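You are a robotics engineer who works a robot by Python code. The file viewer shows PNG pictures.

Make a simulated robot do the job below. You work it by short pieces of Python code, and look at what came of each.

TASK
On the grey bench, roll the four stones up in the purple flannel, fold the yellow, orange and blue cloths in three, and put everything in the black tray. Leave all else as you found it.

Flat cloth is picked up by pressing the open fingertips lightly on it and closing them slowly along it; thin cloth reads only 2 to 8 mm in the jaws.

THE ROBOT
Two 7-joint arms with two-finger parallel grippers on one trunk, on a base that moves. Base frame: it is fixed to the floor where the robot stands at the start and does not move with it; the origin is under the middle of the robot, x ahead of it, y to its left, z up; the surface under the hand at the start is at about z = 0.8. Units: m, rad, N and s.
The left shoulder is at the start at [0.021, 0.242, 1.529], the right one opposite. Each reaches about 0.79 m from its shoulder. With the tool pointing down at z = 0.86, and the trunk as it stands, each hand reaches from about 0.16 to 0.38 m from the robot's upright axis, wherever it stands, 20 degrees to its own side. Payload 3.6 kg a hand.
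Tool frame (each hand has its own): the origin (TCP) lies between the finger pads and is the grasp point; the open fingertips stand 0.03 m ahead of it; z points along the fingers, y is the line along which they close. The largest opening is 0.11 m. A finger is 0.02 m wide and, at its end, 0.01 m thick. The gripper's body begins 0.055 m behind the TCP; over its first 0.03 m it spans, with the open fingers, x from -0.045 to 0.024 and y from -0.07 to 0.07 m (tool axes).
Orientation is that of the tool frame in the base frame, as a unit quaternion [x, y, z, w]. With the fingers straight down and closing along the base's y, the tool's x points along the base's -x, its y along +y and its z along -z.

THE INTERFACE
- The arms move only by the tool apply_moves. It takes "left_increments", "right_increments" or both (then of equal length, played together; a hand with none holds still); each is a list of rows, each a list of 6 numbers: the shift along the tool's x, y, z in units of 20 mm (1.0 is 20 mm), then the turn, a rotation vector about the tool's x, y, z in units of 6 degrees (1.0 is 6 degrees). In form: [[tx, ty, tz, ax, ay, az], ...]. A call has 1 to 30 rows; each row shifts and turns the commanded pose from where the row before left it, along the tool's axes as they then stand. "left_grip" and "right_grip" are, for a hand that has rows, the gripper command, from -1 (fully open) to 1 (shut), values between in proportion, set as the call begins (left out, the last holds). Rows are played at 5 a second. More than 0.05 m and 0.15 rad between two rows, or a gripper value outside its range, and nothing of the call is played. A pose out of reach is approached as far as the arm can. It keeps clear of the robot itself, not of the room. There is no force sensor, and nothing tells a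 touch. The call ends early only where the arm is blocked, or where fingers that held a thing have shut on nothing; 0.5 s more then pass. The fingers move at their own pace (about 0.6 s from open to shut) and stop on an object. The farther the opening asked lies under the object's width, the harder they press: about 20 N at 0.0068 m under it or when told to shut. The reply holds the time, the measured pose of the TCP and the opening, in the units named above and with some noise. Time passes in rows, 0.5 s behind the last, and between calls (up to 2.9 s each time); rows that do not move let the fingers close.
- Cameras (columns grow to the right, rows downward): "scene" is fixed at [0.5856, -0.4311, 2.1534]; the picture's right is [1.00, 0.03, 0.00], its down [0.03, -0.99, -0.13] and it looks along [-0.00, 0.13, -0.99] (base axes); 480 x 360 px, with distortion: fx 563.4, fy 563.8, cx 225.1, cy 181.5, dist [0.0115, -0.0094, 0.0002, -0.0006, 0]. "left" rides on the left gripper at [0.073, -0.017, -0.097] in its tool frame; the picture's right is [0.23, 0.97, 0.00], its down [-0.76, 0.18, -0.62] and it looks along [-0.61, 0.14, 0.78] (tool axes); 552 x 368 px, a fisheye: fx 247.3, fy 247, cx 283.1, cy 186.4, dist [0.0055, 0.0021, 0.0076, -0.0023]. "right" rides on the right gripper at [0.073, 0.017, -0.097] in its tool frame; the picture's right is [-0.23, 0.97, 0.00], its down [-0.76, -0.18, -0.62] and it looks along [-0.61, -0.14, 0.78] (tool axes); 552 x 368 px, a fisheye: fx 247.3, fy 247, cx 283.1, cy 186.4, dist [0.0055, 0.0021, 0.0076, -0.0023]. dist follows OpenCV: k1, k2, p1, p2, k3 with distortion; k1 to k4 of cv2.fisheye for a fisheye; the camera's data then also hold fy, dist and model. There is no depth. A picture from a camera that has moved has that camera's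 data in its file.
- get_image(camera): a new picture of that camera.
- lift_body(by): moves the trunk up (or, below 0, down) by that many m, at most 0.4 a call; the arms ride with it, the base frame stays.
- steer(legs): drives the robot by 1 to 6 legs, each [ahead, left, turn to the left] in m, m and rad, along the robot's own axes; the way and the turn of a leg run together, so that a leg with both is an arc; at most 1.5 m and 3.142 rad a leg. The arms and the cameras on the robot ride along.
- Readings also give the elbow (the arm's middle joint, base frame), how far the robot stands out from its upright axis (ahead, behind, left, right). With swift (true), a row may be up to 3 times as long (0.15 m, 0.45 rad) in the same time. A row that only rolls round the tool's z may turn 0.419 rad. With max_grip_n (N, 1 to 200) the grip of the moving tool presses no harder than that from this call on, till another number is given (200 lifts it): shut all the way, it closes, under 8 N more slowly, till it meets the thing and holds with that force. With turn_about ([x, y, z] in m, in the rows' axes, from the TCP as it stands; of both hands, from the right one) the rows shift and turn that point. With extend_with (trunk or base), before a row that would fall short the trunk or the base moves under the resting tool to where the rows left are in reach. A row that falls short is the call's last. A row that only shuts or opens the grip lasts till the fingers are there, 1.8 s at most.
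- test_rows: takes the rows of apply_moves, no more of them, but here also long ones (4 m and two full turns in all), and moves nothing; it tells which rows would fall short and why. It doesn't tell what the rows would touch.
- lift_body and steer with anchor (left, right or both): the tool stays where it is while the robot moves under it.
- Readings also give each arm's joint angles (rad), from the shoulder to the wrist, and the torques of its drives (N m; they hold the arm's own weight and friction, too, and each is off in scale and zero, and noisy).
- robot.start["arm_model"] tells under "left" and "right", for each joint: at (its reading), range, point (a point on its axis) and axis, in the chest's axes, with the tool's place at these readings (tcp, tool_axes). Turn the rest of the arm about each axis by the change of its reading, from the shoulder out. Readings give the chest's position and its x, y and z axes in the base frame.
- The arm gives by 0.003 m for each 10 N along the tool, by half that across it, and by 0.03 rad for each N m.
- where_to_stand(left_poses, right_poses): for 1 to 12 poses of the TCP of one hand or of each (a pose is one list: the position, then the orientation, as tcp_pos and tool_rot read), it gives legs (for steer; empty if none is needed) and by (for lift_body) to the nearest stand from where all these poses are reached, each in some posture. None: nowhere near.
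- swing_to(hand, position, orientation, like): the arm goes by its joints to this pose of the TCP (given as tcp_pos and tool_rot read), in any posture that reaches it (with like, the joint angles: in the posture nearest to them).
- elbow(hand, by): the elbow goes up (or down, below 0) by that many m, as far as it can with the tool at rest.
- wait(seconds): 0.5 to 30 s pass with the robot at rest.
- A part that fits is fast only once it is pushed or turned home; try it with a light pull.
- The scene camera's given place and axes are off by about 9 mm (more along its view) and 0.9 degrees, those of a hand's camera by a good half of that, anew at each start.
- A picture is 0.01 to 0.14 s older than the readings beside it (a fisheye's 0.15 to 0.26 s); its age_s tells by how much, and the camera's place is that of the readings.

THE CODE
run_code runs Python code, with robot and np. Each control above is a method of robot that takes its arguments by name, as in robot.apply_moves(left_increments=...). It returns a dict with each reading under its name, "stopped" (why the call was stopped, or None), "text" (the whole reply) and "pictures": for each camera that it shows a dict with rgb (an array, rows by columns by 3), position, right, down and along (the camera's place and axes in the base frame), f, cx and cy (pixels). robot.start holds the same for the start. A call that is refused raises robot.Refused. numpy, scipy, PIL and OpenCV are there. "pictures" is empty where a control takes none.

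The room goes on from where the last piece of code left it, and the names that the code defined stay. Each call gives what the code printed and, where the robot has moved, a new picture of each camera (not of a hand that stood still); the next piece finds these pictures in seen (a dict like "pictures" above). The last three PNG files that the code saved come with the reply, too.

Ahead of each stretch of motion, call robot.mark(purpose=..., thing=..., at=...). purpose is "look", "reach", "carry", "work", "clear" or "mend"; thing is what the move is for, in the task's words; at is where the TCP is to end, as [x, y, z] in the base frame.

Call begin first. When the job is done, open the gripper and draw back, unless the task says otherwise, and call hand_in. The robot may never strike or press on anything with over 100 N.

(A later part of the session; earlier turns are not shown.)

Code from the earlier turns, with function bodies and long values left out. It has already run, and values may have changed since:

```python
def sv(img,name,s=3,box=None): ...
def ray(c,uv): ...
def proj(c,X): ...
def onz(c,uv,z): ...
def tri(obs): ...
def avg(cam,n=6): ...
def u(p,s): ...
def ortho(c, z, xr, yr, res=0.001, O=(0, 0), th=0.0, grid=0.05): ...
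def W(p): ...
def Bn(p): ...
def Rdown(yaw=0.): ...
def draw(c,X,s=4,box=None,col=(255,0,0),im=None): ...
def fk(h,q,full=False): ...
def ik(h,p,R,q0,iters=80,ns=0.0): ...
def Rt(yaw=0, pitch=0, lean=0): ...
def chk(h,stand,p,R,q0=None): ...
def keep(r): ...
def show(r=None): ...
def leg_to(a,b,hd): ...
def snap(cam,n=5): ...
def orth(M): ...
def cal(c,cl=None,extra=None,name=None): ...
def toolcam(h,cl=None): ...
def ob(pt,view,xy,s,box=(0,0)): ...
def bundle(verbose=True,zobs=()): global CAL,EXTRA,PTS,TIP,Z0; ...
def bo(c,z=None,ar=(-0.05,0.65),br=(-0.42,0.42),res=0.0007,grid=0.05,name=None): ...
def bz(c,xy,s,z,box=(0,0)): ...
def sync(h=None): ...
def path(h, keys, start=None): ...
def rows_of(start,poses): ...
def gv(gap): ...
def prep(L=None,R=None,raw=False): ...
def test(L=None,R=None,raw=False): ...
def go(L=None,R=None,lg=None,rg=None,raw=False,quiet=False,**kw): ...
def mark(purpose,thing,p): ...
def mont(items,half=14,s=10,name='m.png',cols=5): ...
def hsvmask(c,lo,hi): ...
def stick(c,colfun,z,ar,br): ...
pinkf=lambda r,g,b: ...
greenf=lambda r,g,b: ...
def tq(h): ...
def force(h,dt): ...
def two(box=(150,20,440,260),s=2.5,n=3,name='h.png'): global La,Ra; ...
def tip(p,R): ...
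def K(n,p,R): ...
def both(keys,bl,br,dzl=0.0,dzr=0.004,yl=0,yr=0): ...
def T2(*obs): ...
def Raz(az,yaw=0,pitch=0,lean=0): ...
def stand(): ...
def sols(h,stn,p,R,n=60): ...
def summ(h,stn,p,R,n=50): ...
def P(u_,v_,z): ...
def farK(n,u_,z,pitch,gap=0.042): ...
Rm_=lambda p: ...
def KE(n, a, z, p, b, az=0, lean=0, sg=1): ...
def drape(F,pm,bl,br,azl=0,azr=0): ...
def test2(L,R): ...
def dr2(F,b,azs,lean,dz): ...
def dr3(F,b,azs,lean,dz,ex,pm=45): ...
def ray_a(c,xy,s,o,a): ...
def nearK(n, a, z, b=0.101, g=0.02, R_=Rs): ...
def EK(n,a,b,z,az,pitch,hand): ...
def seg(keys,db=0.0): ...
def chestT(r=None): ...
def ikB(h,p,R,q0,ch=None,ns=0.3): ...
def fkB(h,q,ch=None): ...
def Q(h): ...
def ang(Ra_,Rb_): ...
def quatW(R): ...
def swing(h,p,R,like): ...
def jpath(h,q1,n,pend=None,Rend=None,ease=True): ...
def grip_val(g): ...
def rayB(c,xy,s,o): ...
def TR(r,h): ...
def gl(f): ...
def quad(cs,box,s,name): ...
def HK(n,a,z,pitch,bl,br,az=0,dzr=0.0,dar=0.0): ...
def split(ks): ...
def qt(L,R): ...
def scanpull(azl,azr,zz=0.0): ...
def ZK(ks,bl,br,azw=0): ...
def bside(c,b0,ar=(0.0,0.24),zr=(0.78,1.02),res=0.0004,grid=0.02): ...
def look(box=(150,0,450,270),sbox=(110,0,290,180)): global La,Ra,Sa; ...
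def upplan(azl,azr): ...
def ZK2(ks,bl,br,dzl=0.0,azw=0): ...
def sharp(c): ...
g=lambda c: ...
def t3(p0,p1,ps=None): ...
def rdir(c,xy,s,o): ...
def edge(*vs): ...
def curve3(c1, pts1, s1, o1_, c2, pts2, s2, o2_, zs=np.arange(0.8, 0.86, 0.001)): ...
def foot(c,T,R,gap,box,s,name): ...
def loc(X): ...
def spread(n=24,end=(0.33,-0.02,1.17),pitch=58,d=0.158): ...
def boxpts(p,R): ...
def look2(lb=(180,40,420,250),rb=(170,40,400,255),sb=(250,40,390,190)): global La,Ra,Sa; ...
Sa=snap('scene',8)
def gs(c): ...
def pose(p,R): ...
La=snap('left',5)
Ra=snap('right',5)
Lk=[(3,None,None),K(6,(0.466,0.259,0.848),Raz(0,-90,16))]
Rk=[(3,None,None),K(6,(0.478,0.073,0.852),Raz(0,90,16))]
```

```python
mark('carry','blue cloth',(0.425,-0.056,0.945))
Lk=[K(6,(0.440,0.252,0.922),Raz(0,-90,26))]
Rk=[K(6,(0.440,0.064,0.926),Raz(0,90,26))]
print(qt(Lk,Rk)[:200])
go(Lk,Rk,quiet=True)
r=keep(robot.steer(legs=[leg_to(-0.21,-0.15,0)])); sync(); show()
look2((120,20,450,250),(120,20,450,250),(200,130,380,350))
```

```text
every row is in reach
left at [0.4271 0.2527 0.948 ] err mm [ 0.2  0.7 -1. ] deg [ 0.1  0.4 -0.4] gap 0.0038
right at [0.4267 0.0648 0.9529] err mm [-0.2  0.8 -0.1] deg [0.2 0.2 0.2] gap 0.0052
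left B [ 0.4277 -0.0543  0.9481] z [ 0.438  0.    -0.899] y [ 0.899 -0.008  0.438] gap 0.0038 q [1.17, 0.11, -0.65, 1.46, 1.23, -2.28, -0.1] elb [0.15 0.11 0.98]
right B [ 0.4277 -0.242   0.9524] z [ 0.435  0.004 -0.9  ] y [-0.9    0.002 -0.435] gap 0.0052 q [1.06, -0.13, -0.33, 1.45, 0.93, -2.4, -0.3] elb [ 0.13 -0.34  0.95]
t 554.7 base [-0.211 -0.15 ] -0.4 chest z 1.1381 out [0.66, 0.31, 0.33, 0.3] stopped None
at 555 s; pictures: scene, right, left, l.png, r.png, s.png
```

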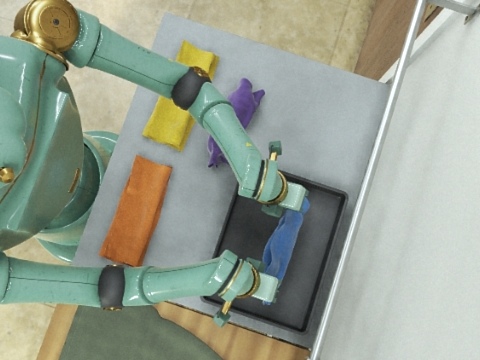

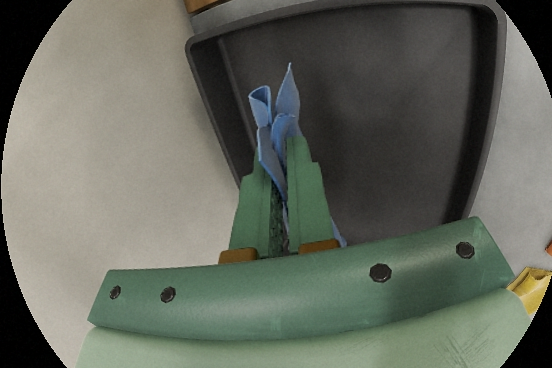

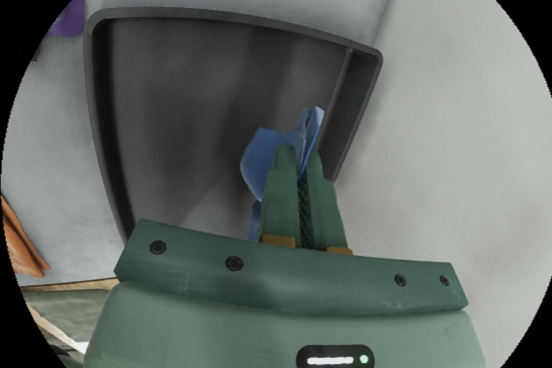

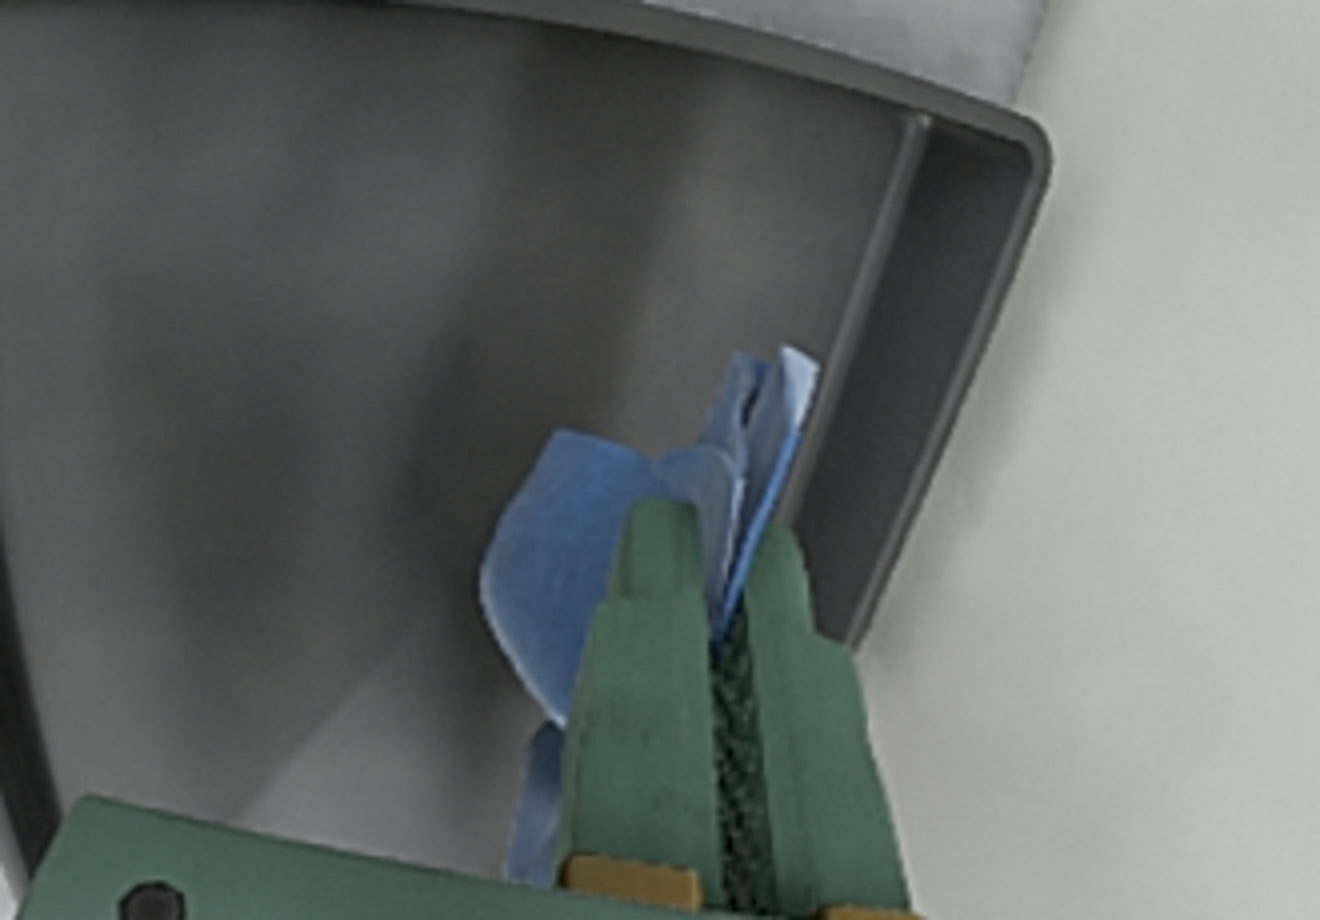

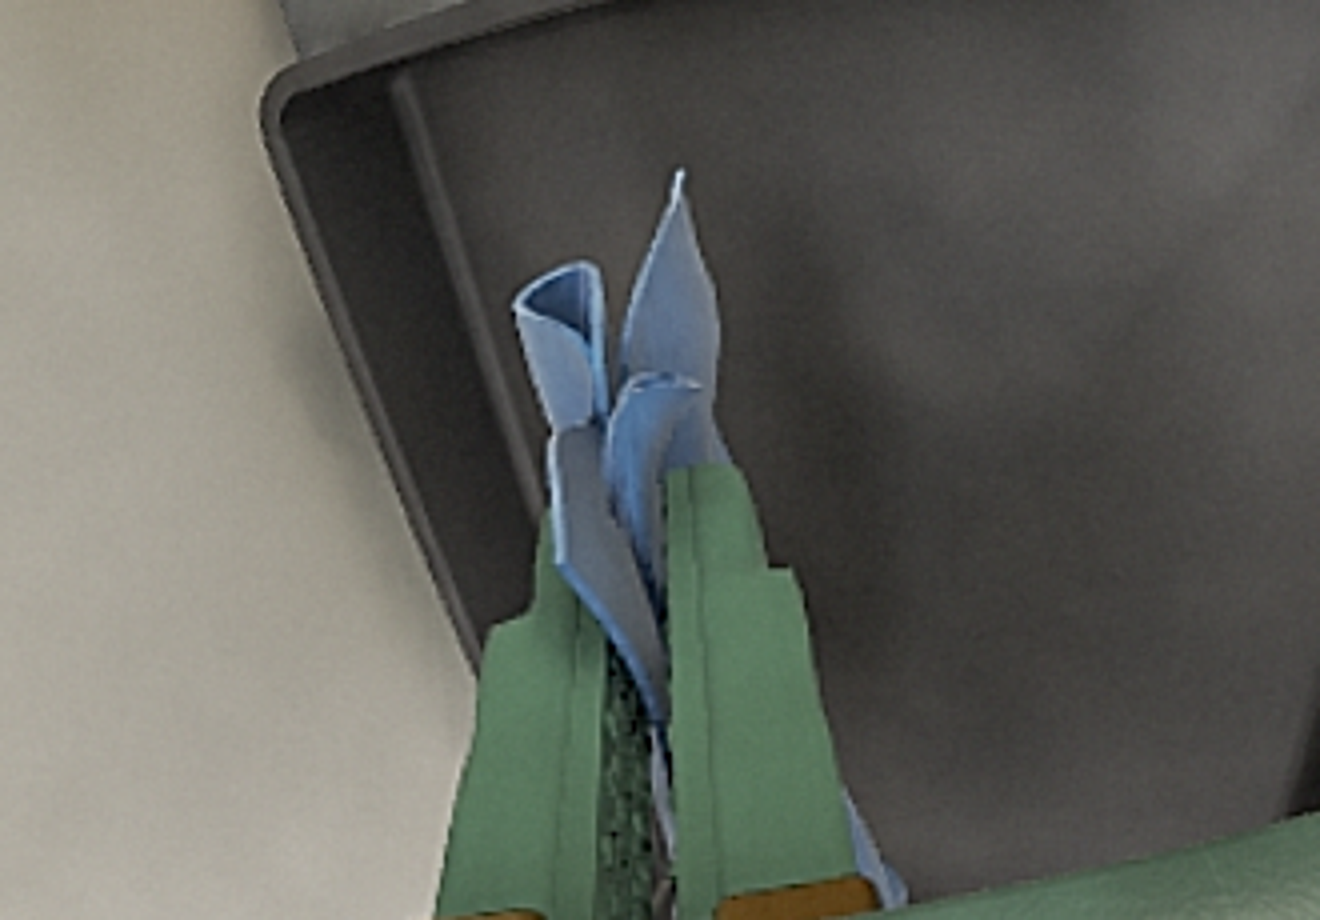

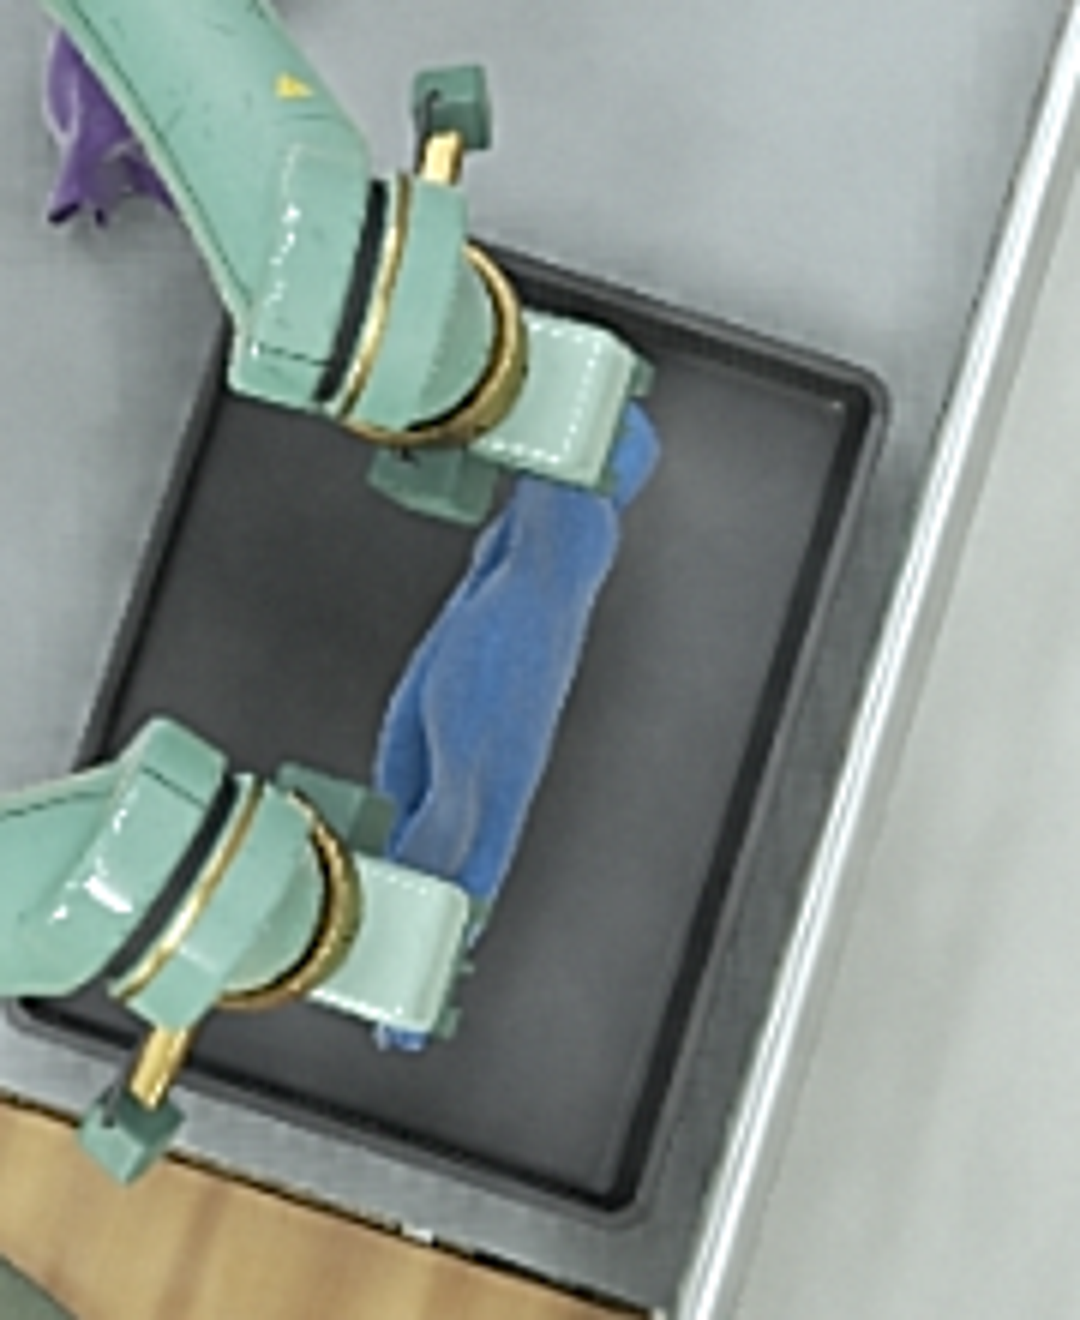

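```python
mark('carry','blue cloth',(0.378,-0.054,0.842))
Lk,Rk=ZK2([(4,0.500,0.900,34),(2,0.497,0.882,34),(4,0.462,0.858,32),(4,0.420,0.836,26)],-0.054,-0.243,-0.004)
print(qt(Lk,Rk)[:300])
go(Lk,Rk,quiet=True)
look2((150,20,450,250),(120,20,420,250),(200,130,380,350))
```

```text
every row is in reach
left at [ 0.4063 -0.0535  0.8591] err mm [-0.5  0.5  0.1] deg [-0.3  0.  -0. ] gap 0.0038
right at [ 0.4059 -0.2423  0.8629] err mm [-1.   0.7 -0.1] deg [-0.1 -0.1 -0. ] gap 0.0052
at 558 s; pictures: scene, right, left, l.png, r.png, s.png
```

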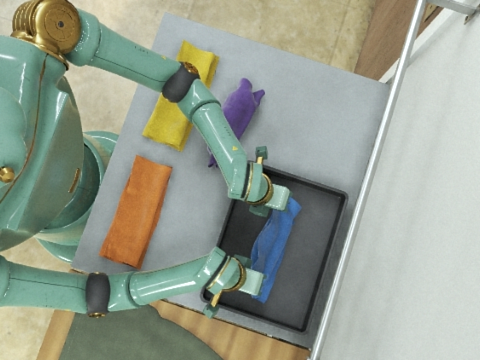

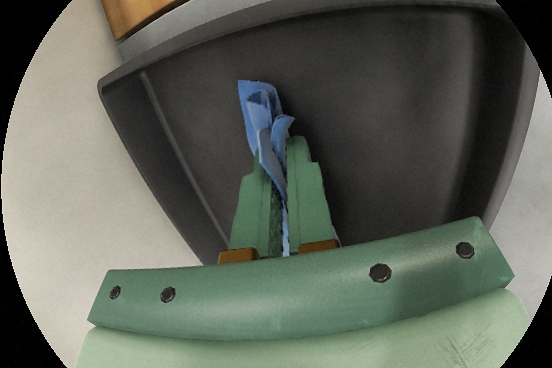

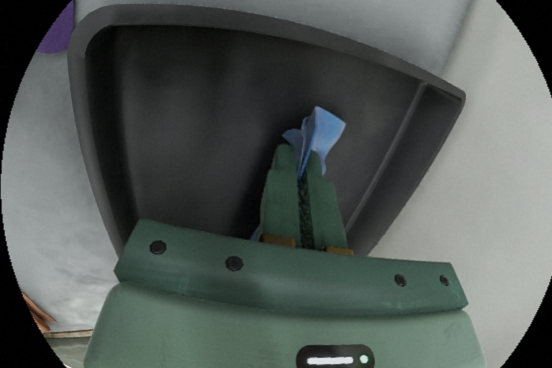

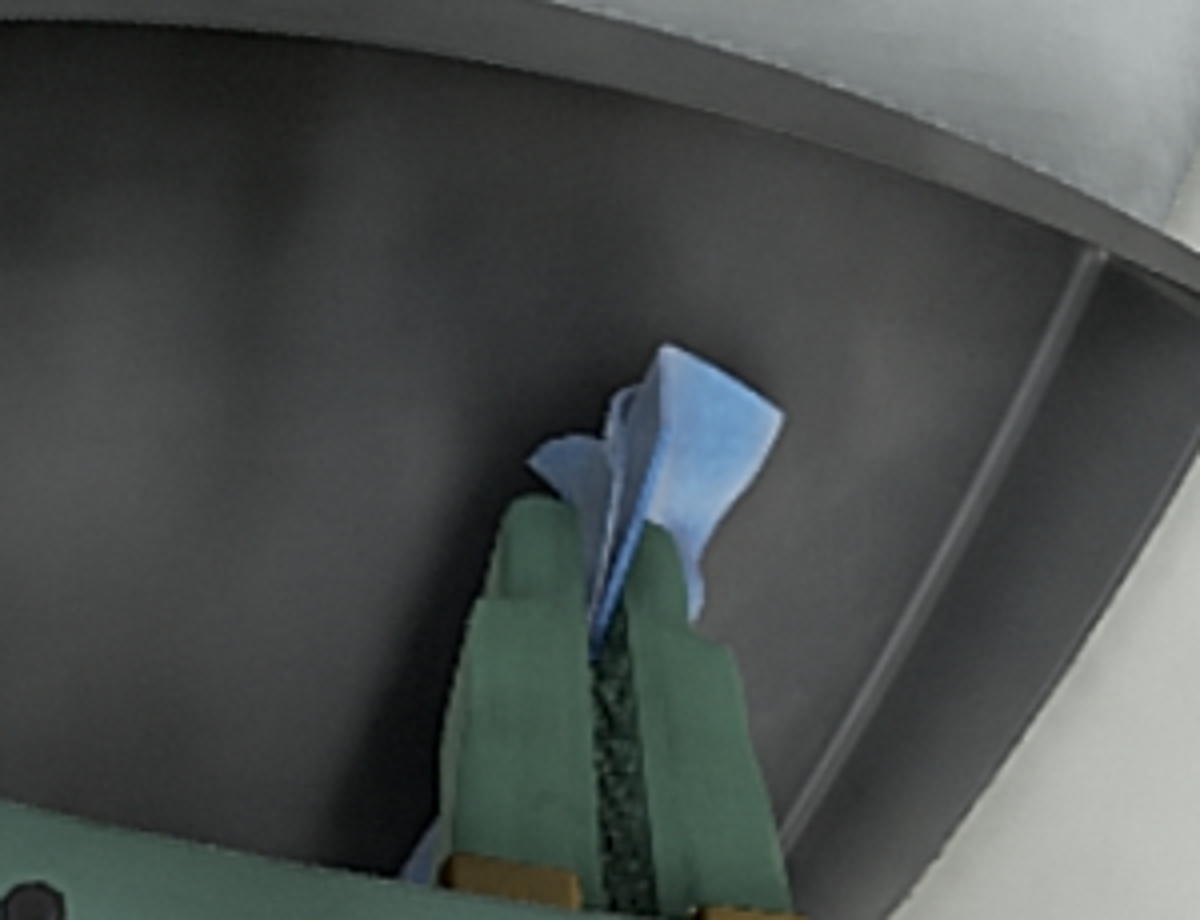

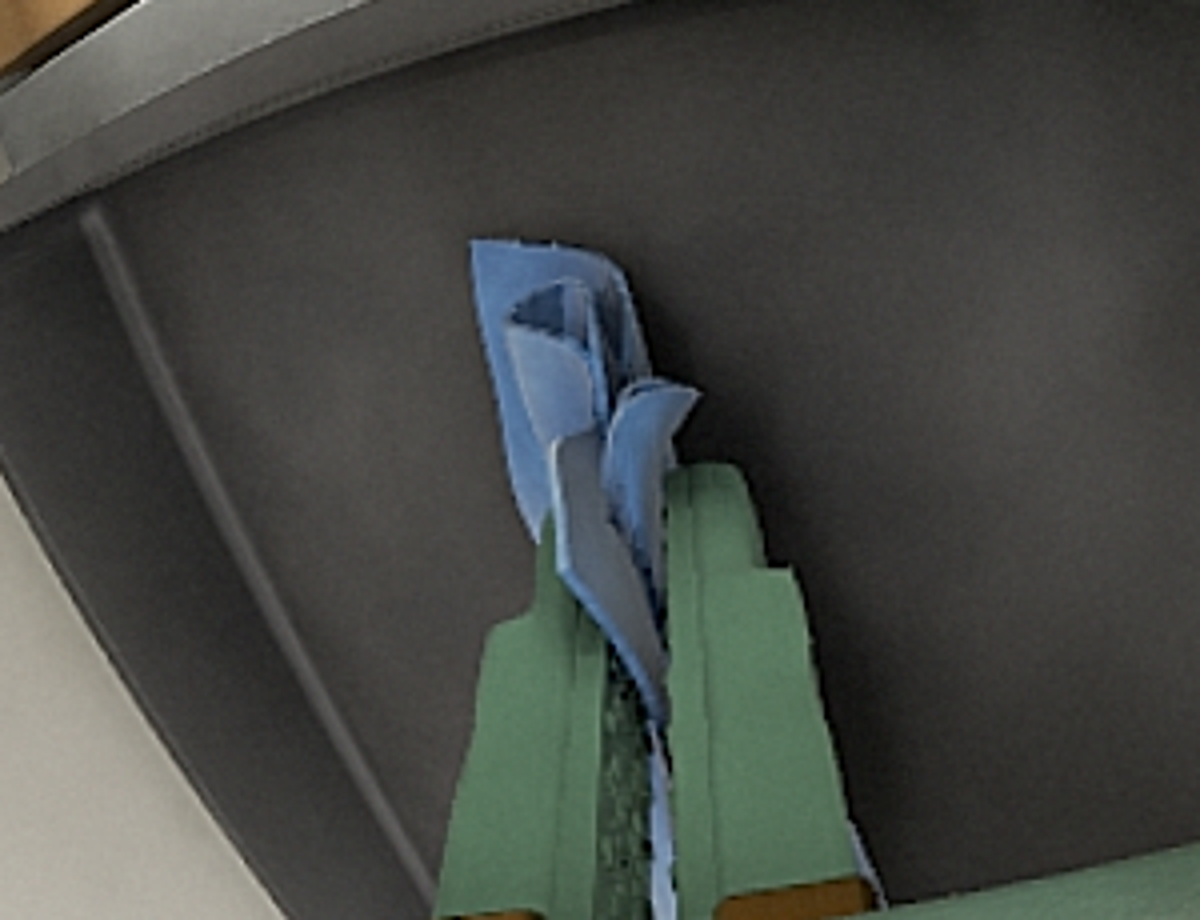

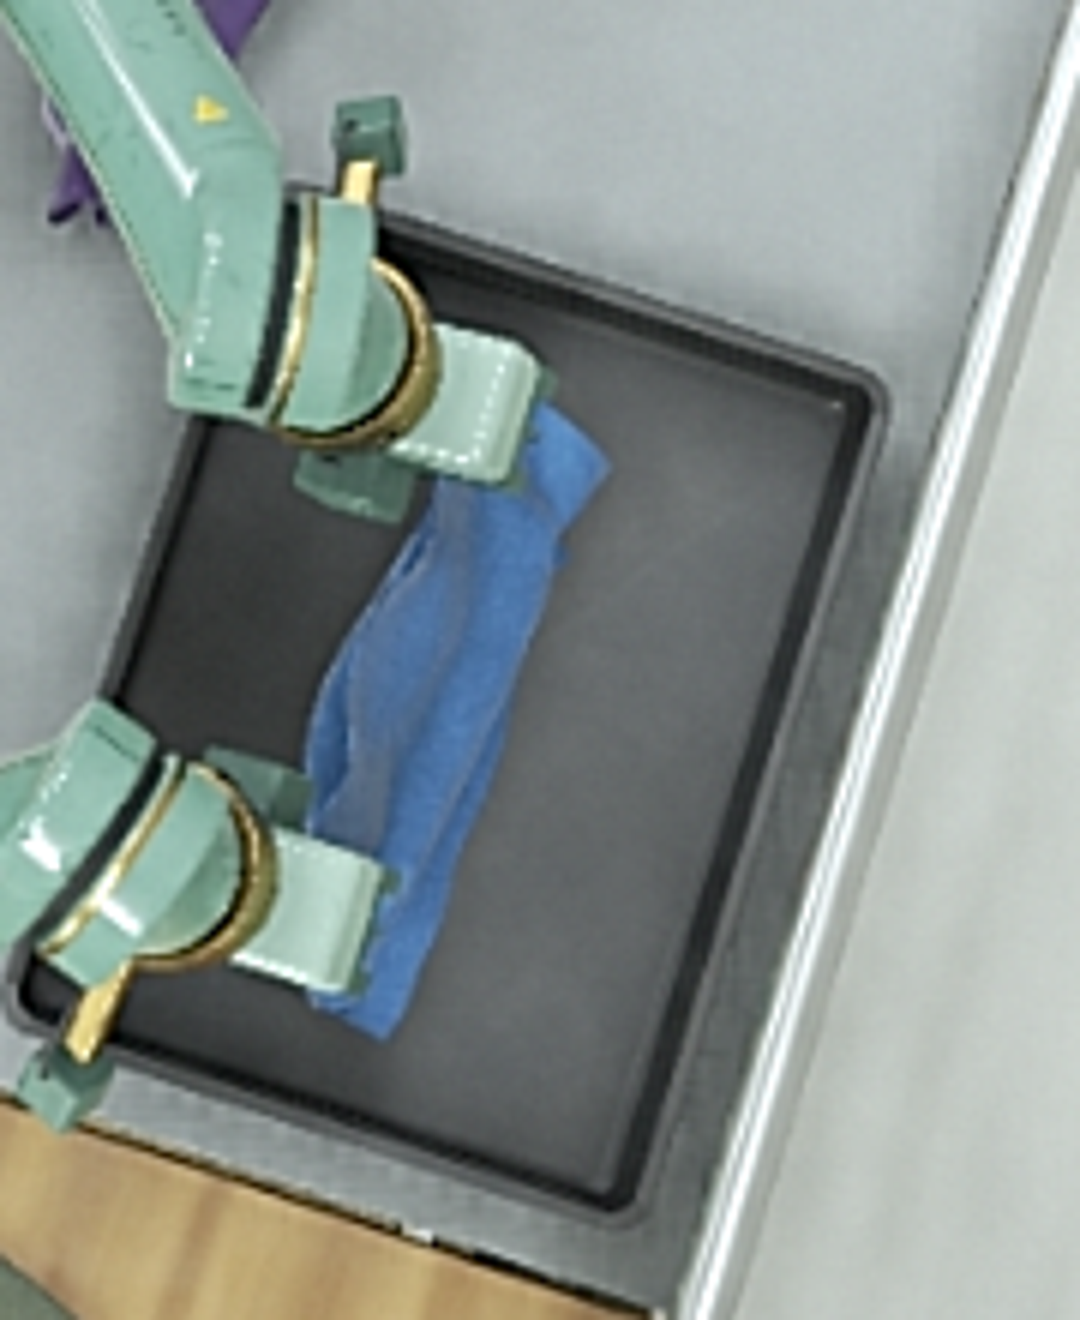

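```python
m1=bo(gs(La),0.85,(0.28,0.60),(-0.16,0.06),0.0004,0.02,name='m1.png')
m2=bo(gs(Ra),0.85,(0.28,0.60),(-0.36,-0.14),0.0004,0.02,name='m2.png')
m3=bo(gs(Sa),0.85,(0.28,0.60),(-0.36,0.06),0.0005,0.02,name='m3.png')
```

```text
at 558 s; pictures: m1.png, m2.png, m3.png
```

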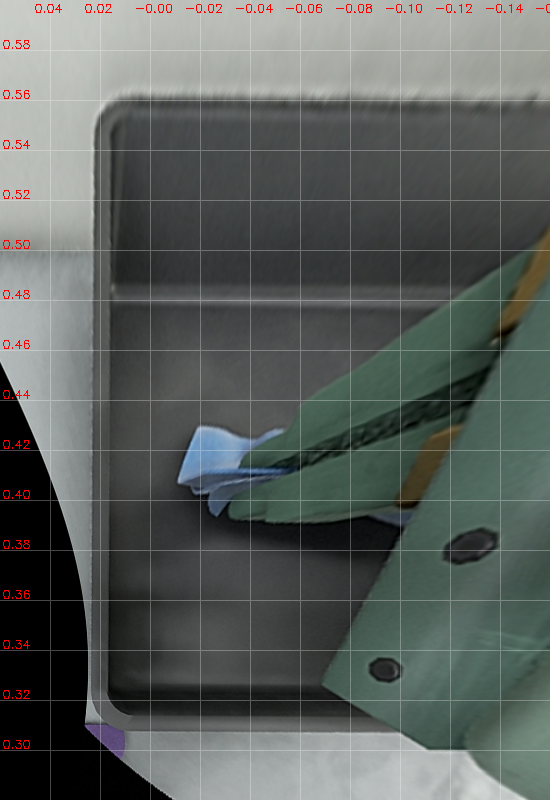

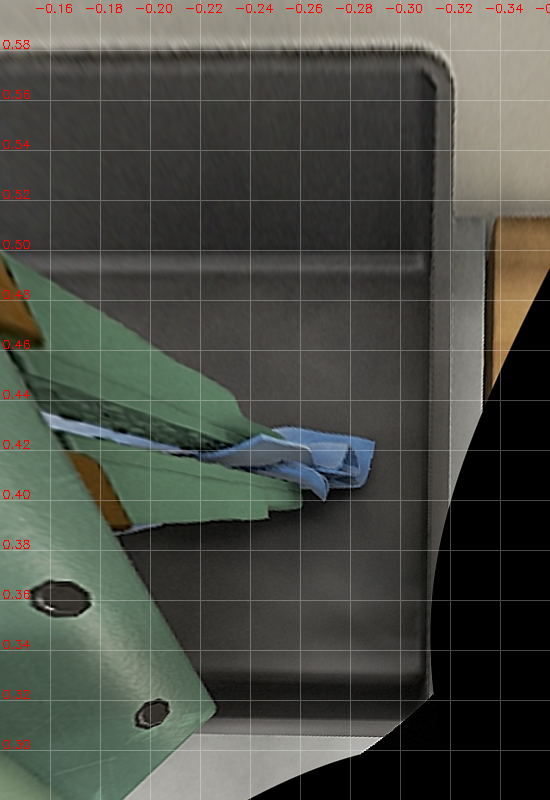

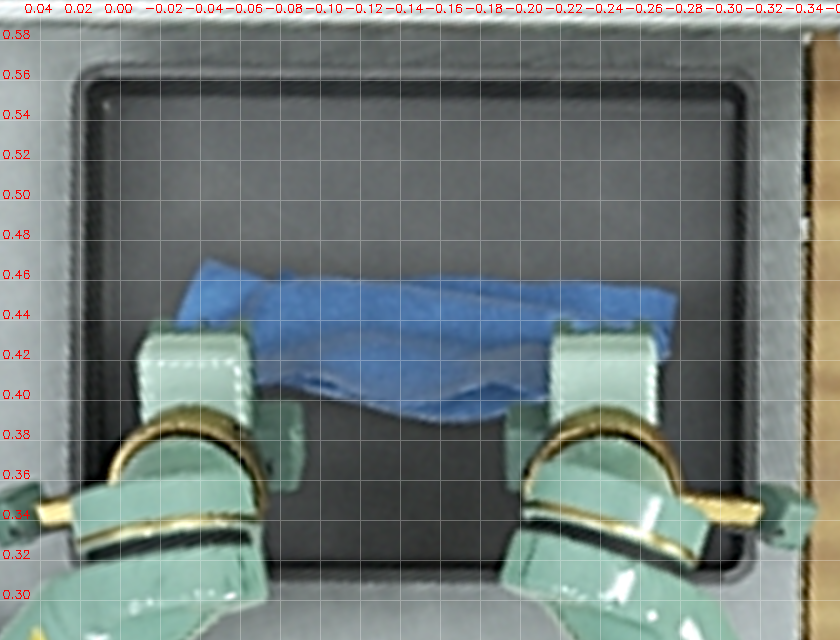

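```python
mark('carry','blue cloth',(0.376,-0.054,0.84))
Lk,Rk=ZK2([(3,0.398,0.822,17),(4,0.381,0.8135,9)],-0.054,-0.243,-0.004)
print(qt(Lk,Rk)[:300])
go(Lk,Rk,quiet=True)
look2((150,20,450,250),(120,20,420,250),(200,130,380,350))
```

```text
every row is in reach
left at [ 0.3763 -0.054   0.8397] err mm [-0.1  0.   0.6] deg [ 0.  -0.2 -0.1] gap 0.0038
right at [ 0.3759 -0.242   0.8435] err mm [-0.4  1.   0.4] deg [-0.1  0.  -0.2] gap 0.0053
at 560 s; pictures: scene, right, left, l.png, r.png, s.png
```

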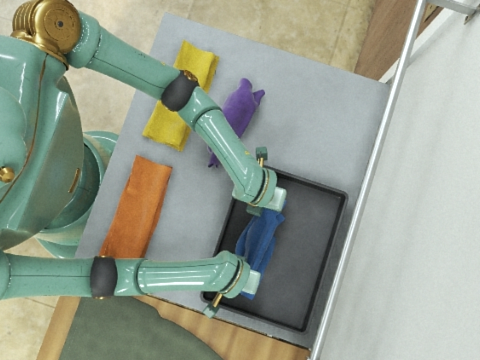

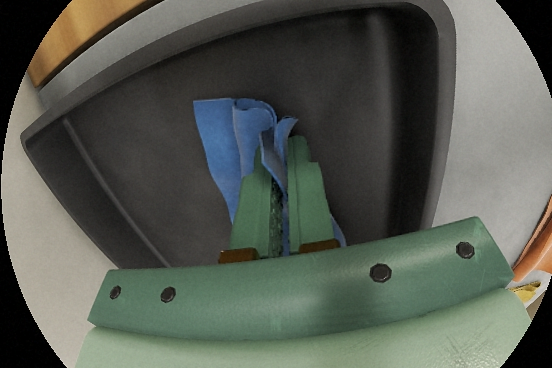

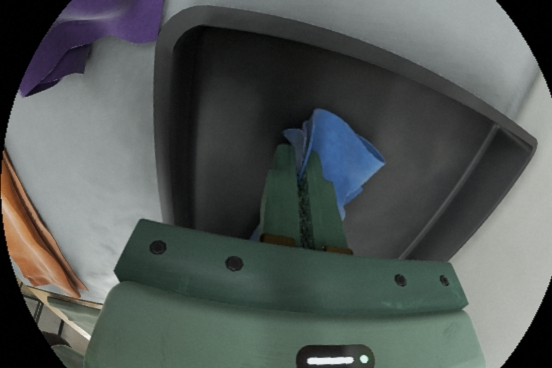

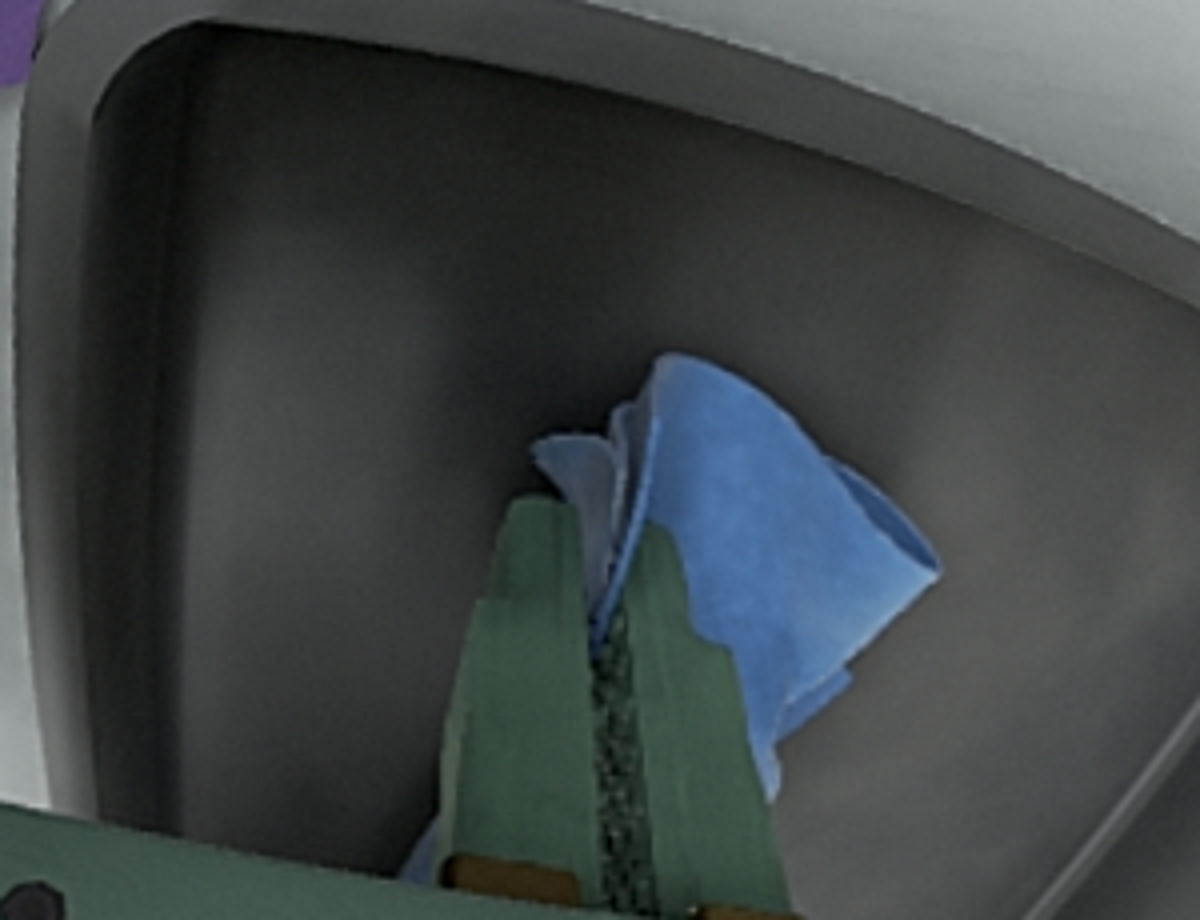

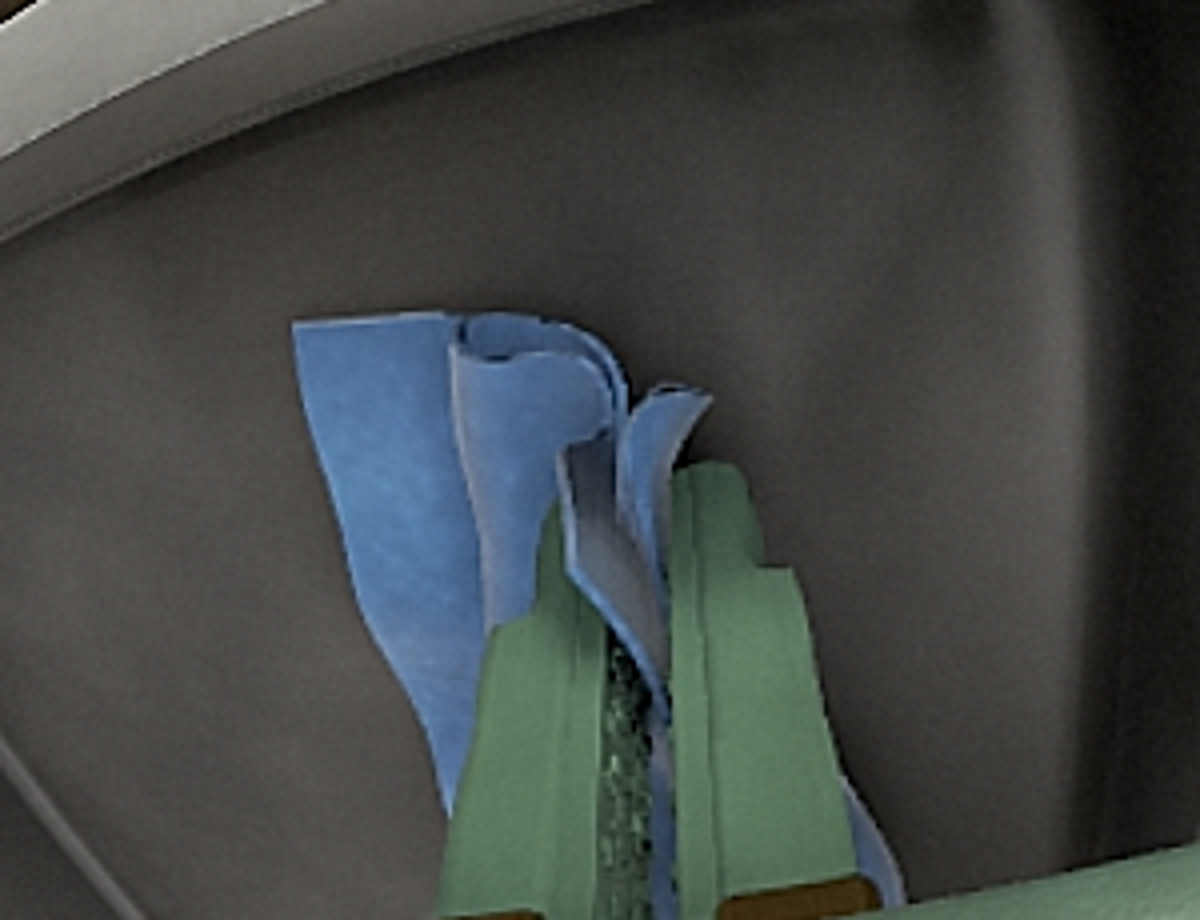

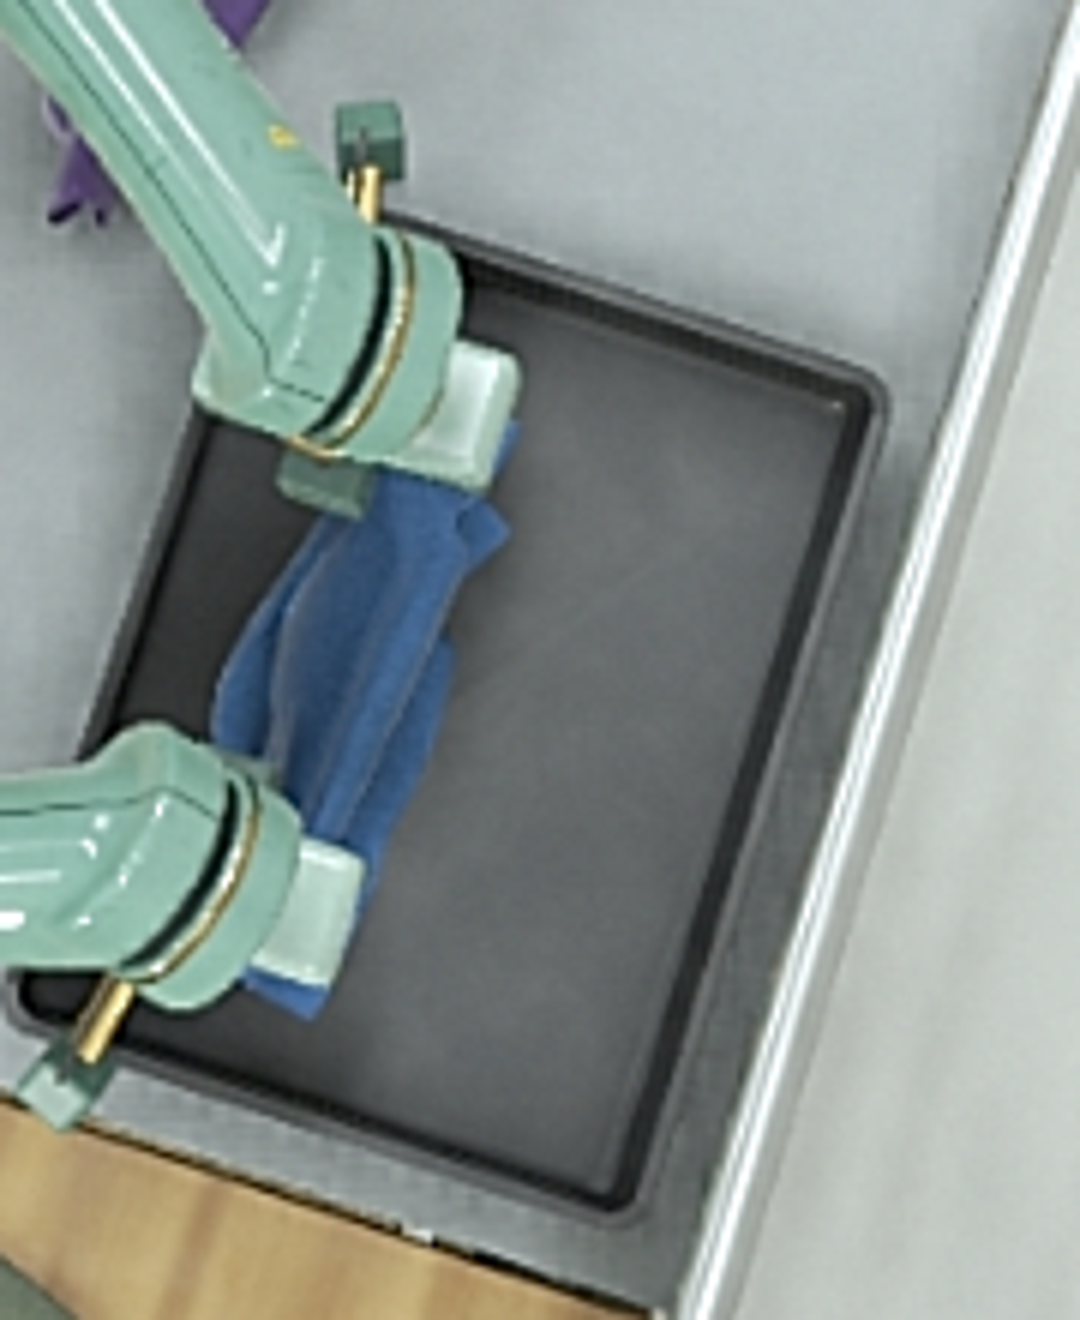

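```python
mark('clear','blue cloth',(0.374,-0.054,0.841))
Lk,Rk=ZK2([(3,0.378,0.8140,6)],-0.054,-0.243,-0.004)
go(Lk,Rk,lg=0.055,rg=0.055,quiet=True)
look2((150,20,450,250),(120,20,420,250),(200,130,380,350))
```

```text
left at [ 0.375  -0.0541  0.84  ] err mm [ 0.2 -0.1  0.2] deg [-0.   0.  -0.1] gap 0.0547
right at [ 0.3746 -0.2426  0.8439] err mm [-0.3  0.4  0.1] deg [ 0.1 -0.1 -0.1] gap 0.055
at 561 s; pictures: scene, right, left, l.png, r.png, s.png
```

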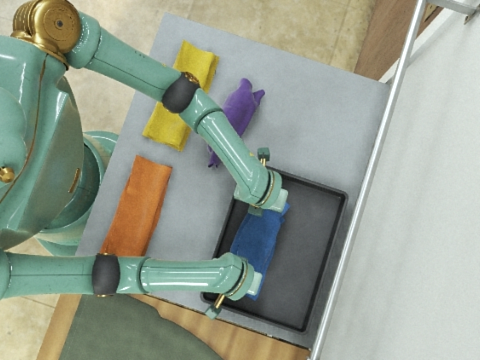

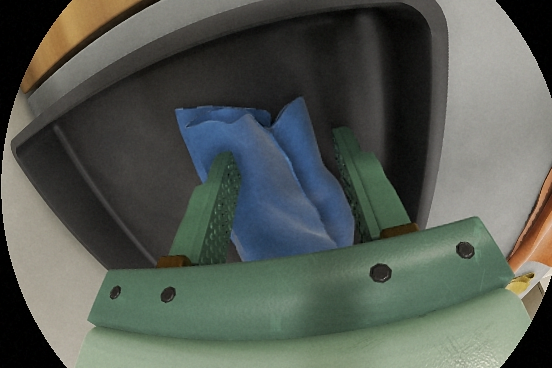

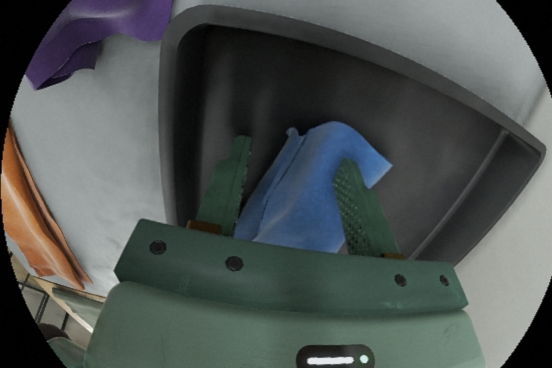

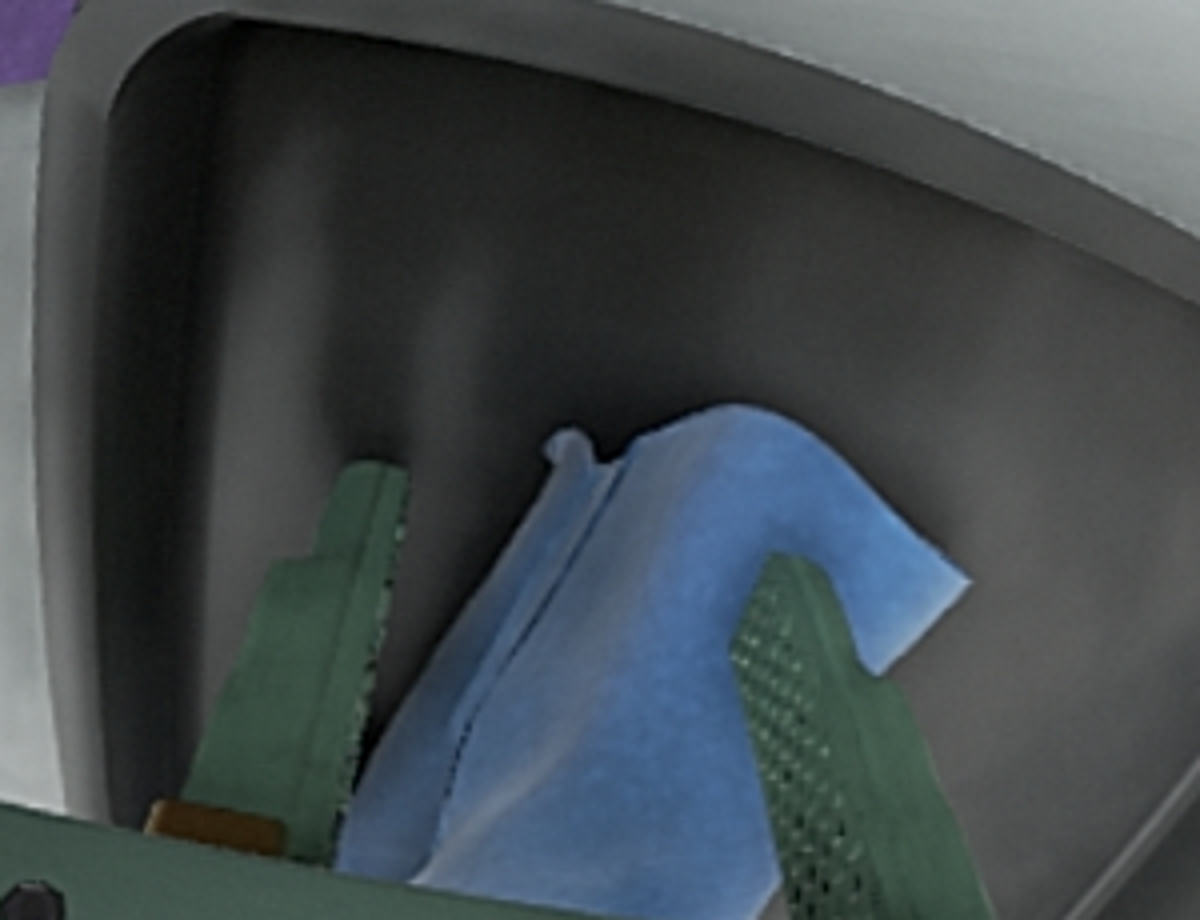

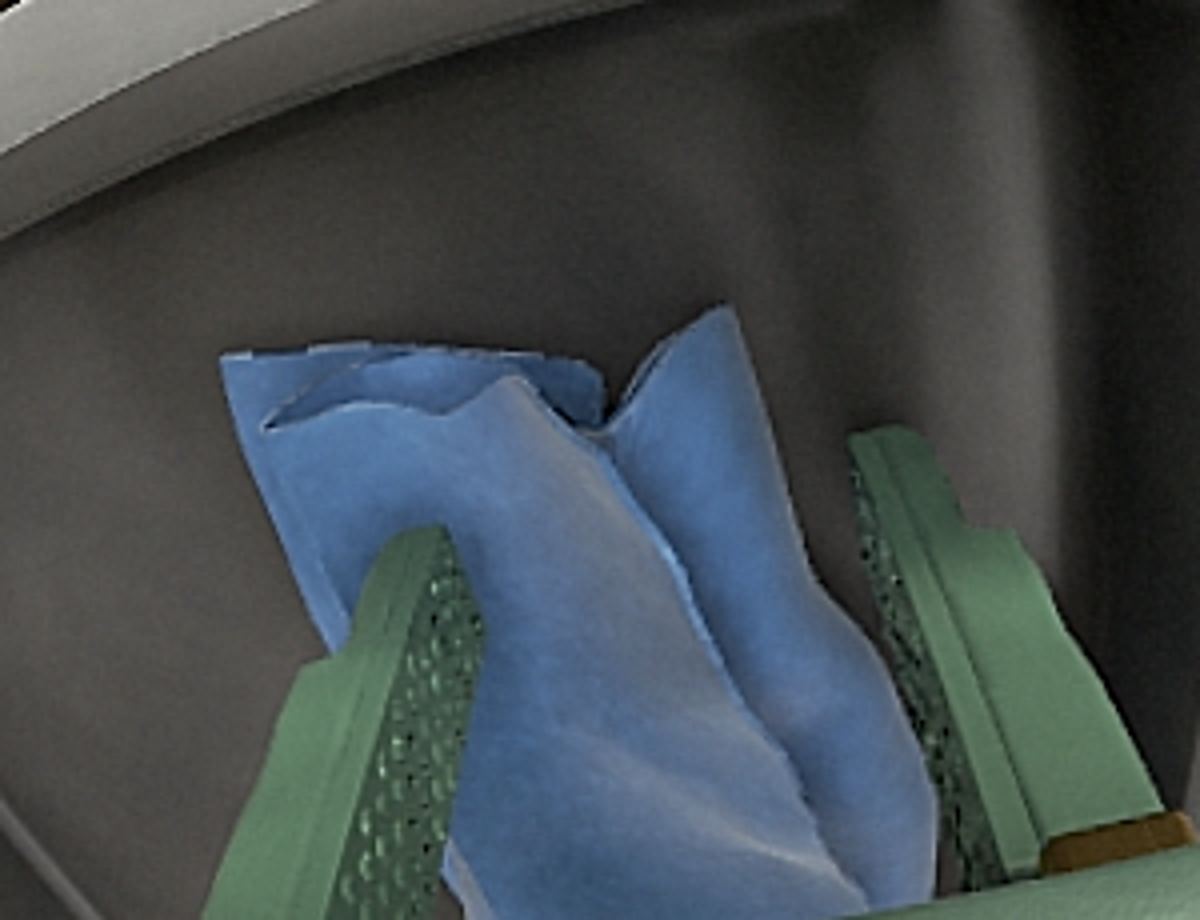

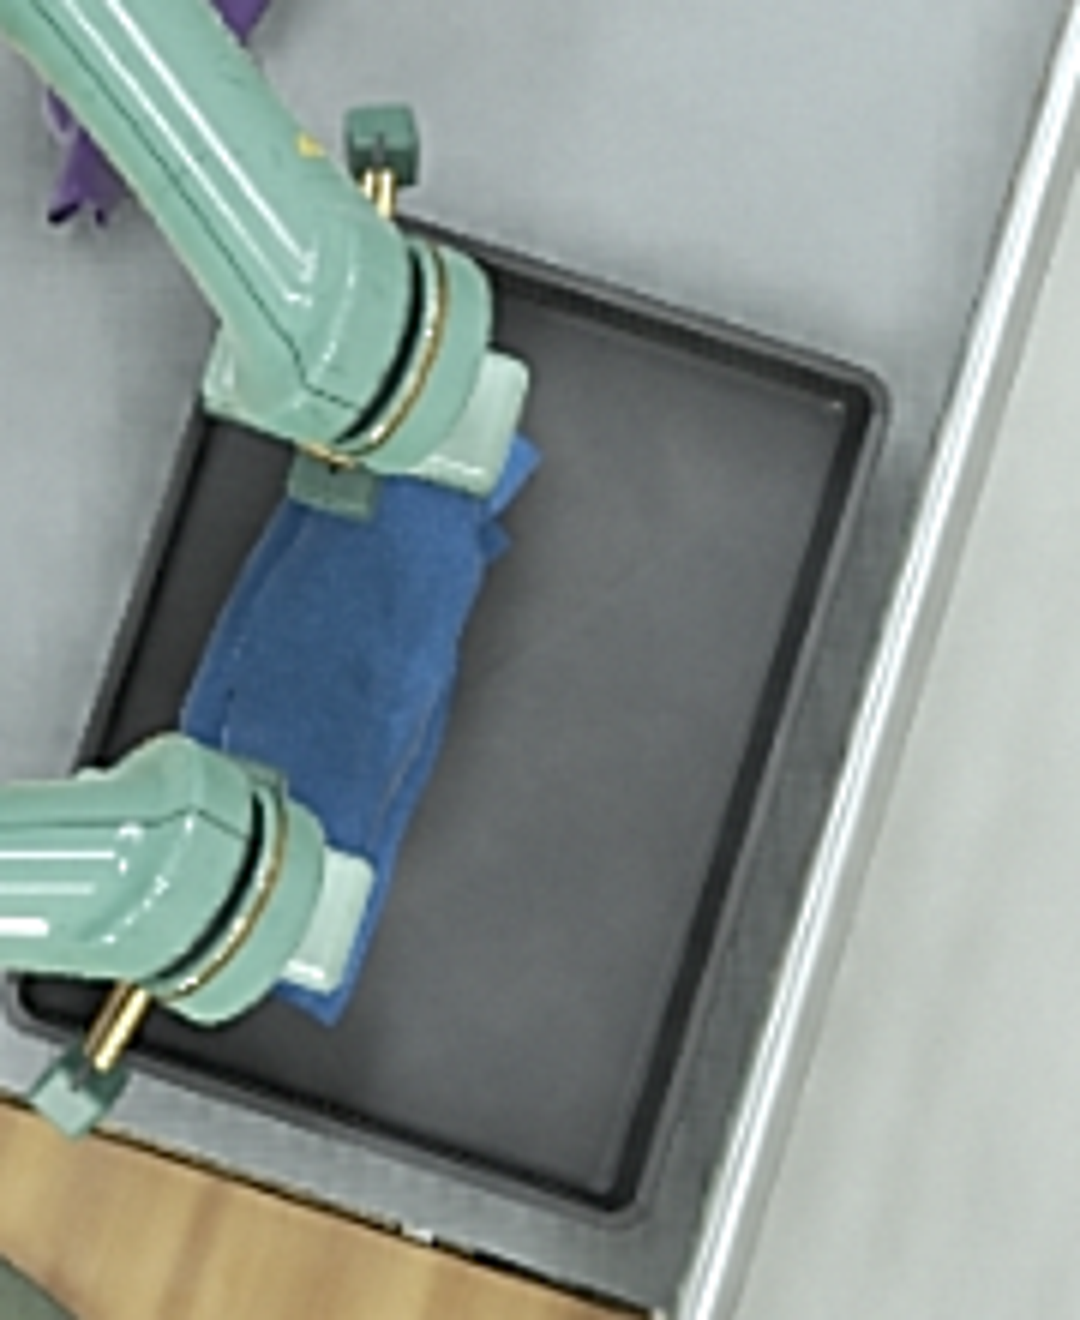

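```python
mark('clear','blue cloth',(0.372,-0.054,0.88))
Lk,Rk=ZK2([(4,0.376,0.852,8)],-0.054,-0.243,-0.004)
go(Lk,Rk,quiet=True)
look2((170,40,420,250),(150,40,400,250),(200,130,380,350))
```

```text
left at [ 0.3711 -0.0537  0.8776] err mm [-0.8  0.3 -0.1] deg [-0.3 -0.1 -0.1] gap 0.0547
right at [ 0.3716 -0.2423  0.8819] err mm [-0.2  0.7  0.2] deg [-0.2  0.  -0.1] gap 0.055
at 562 s; pictures: scene, right, left, l.png, r.png, s.png
```

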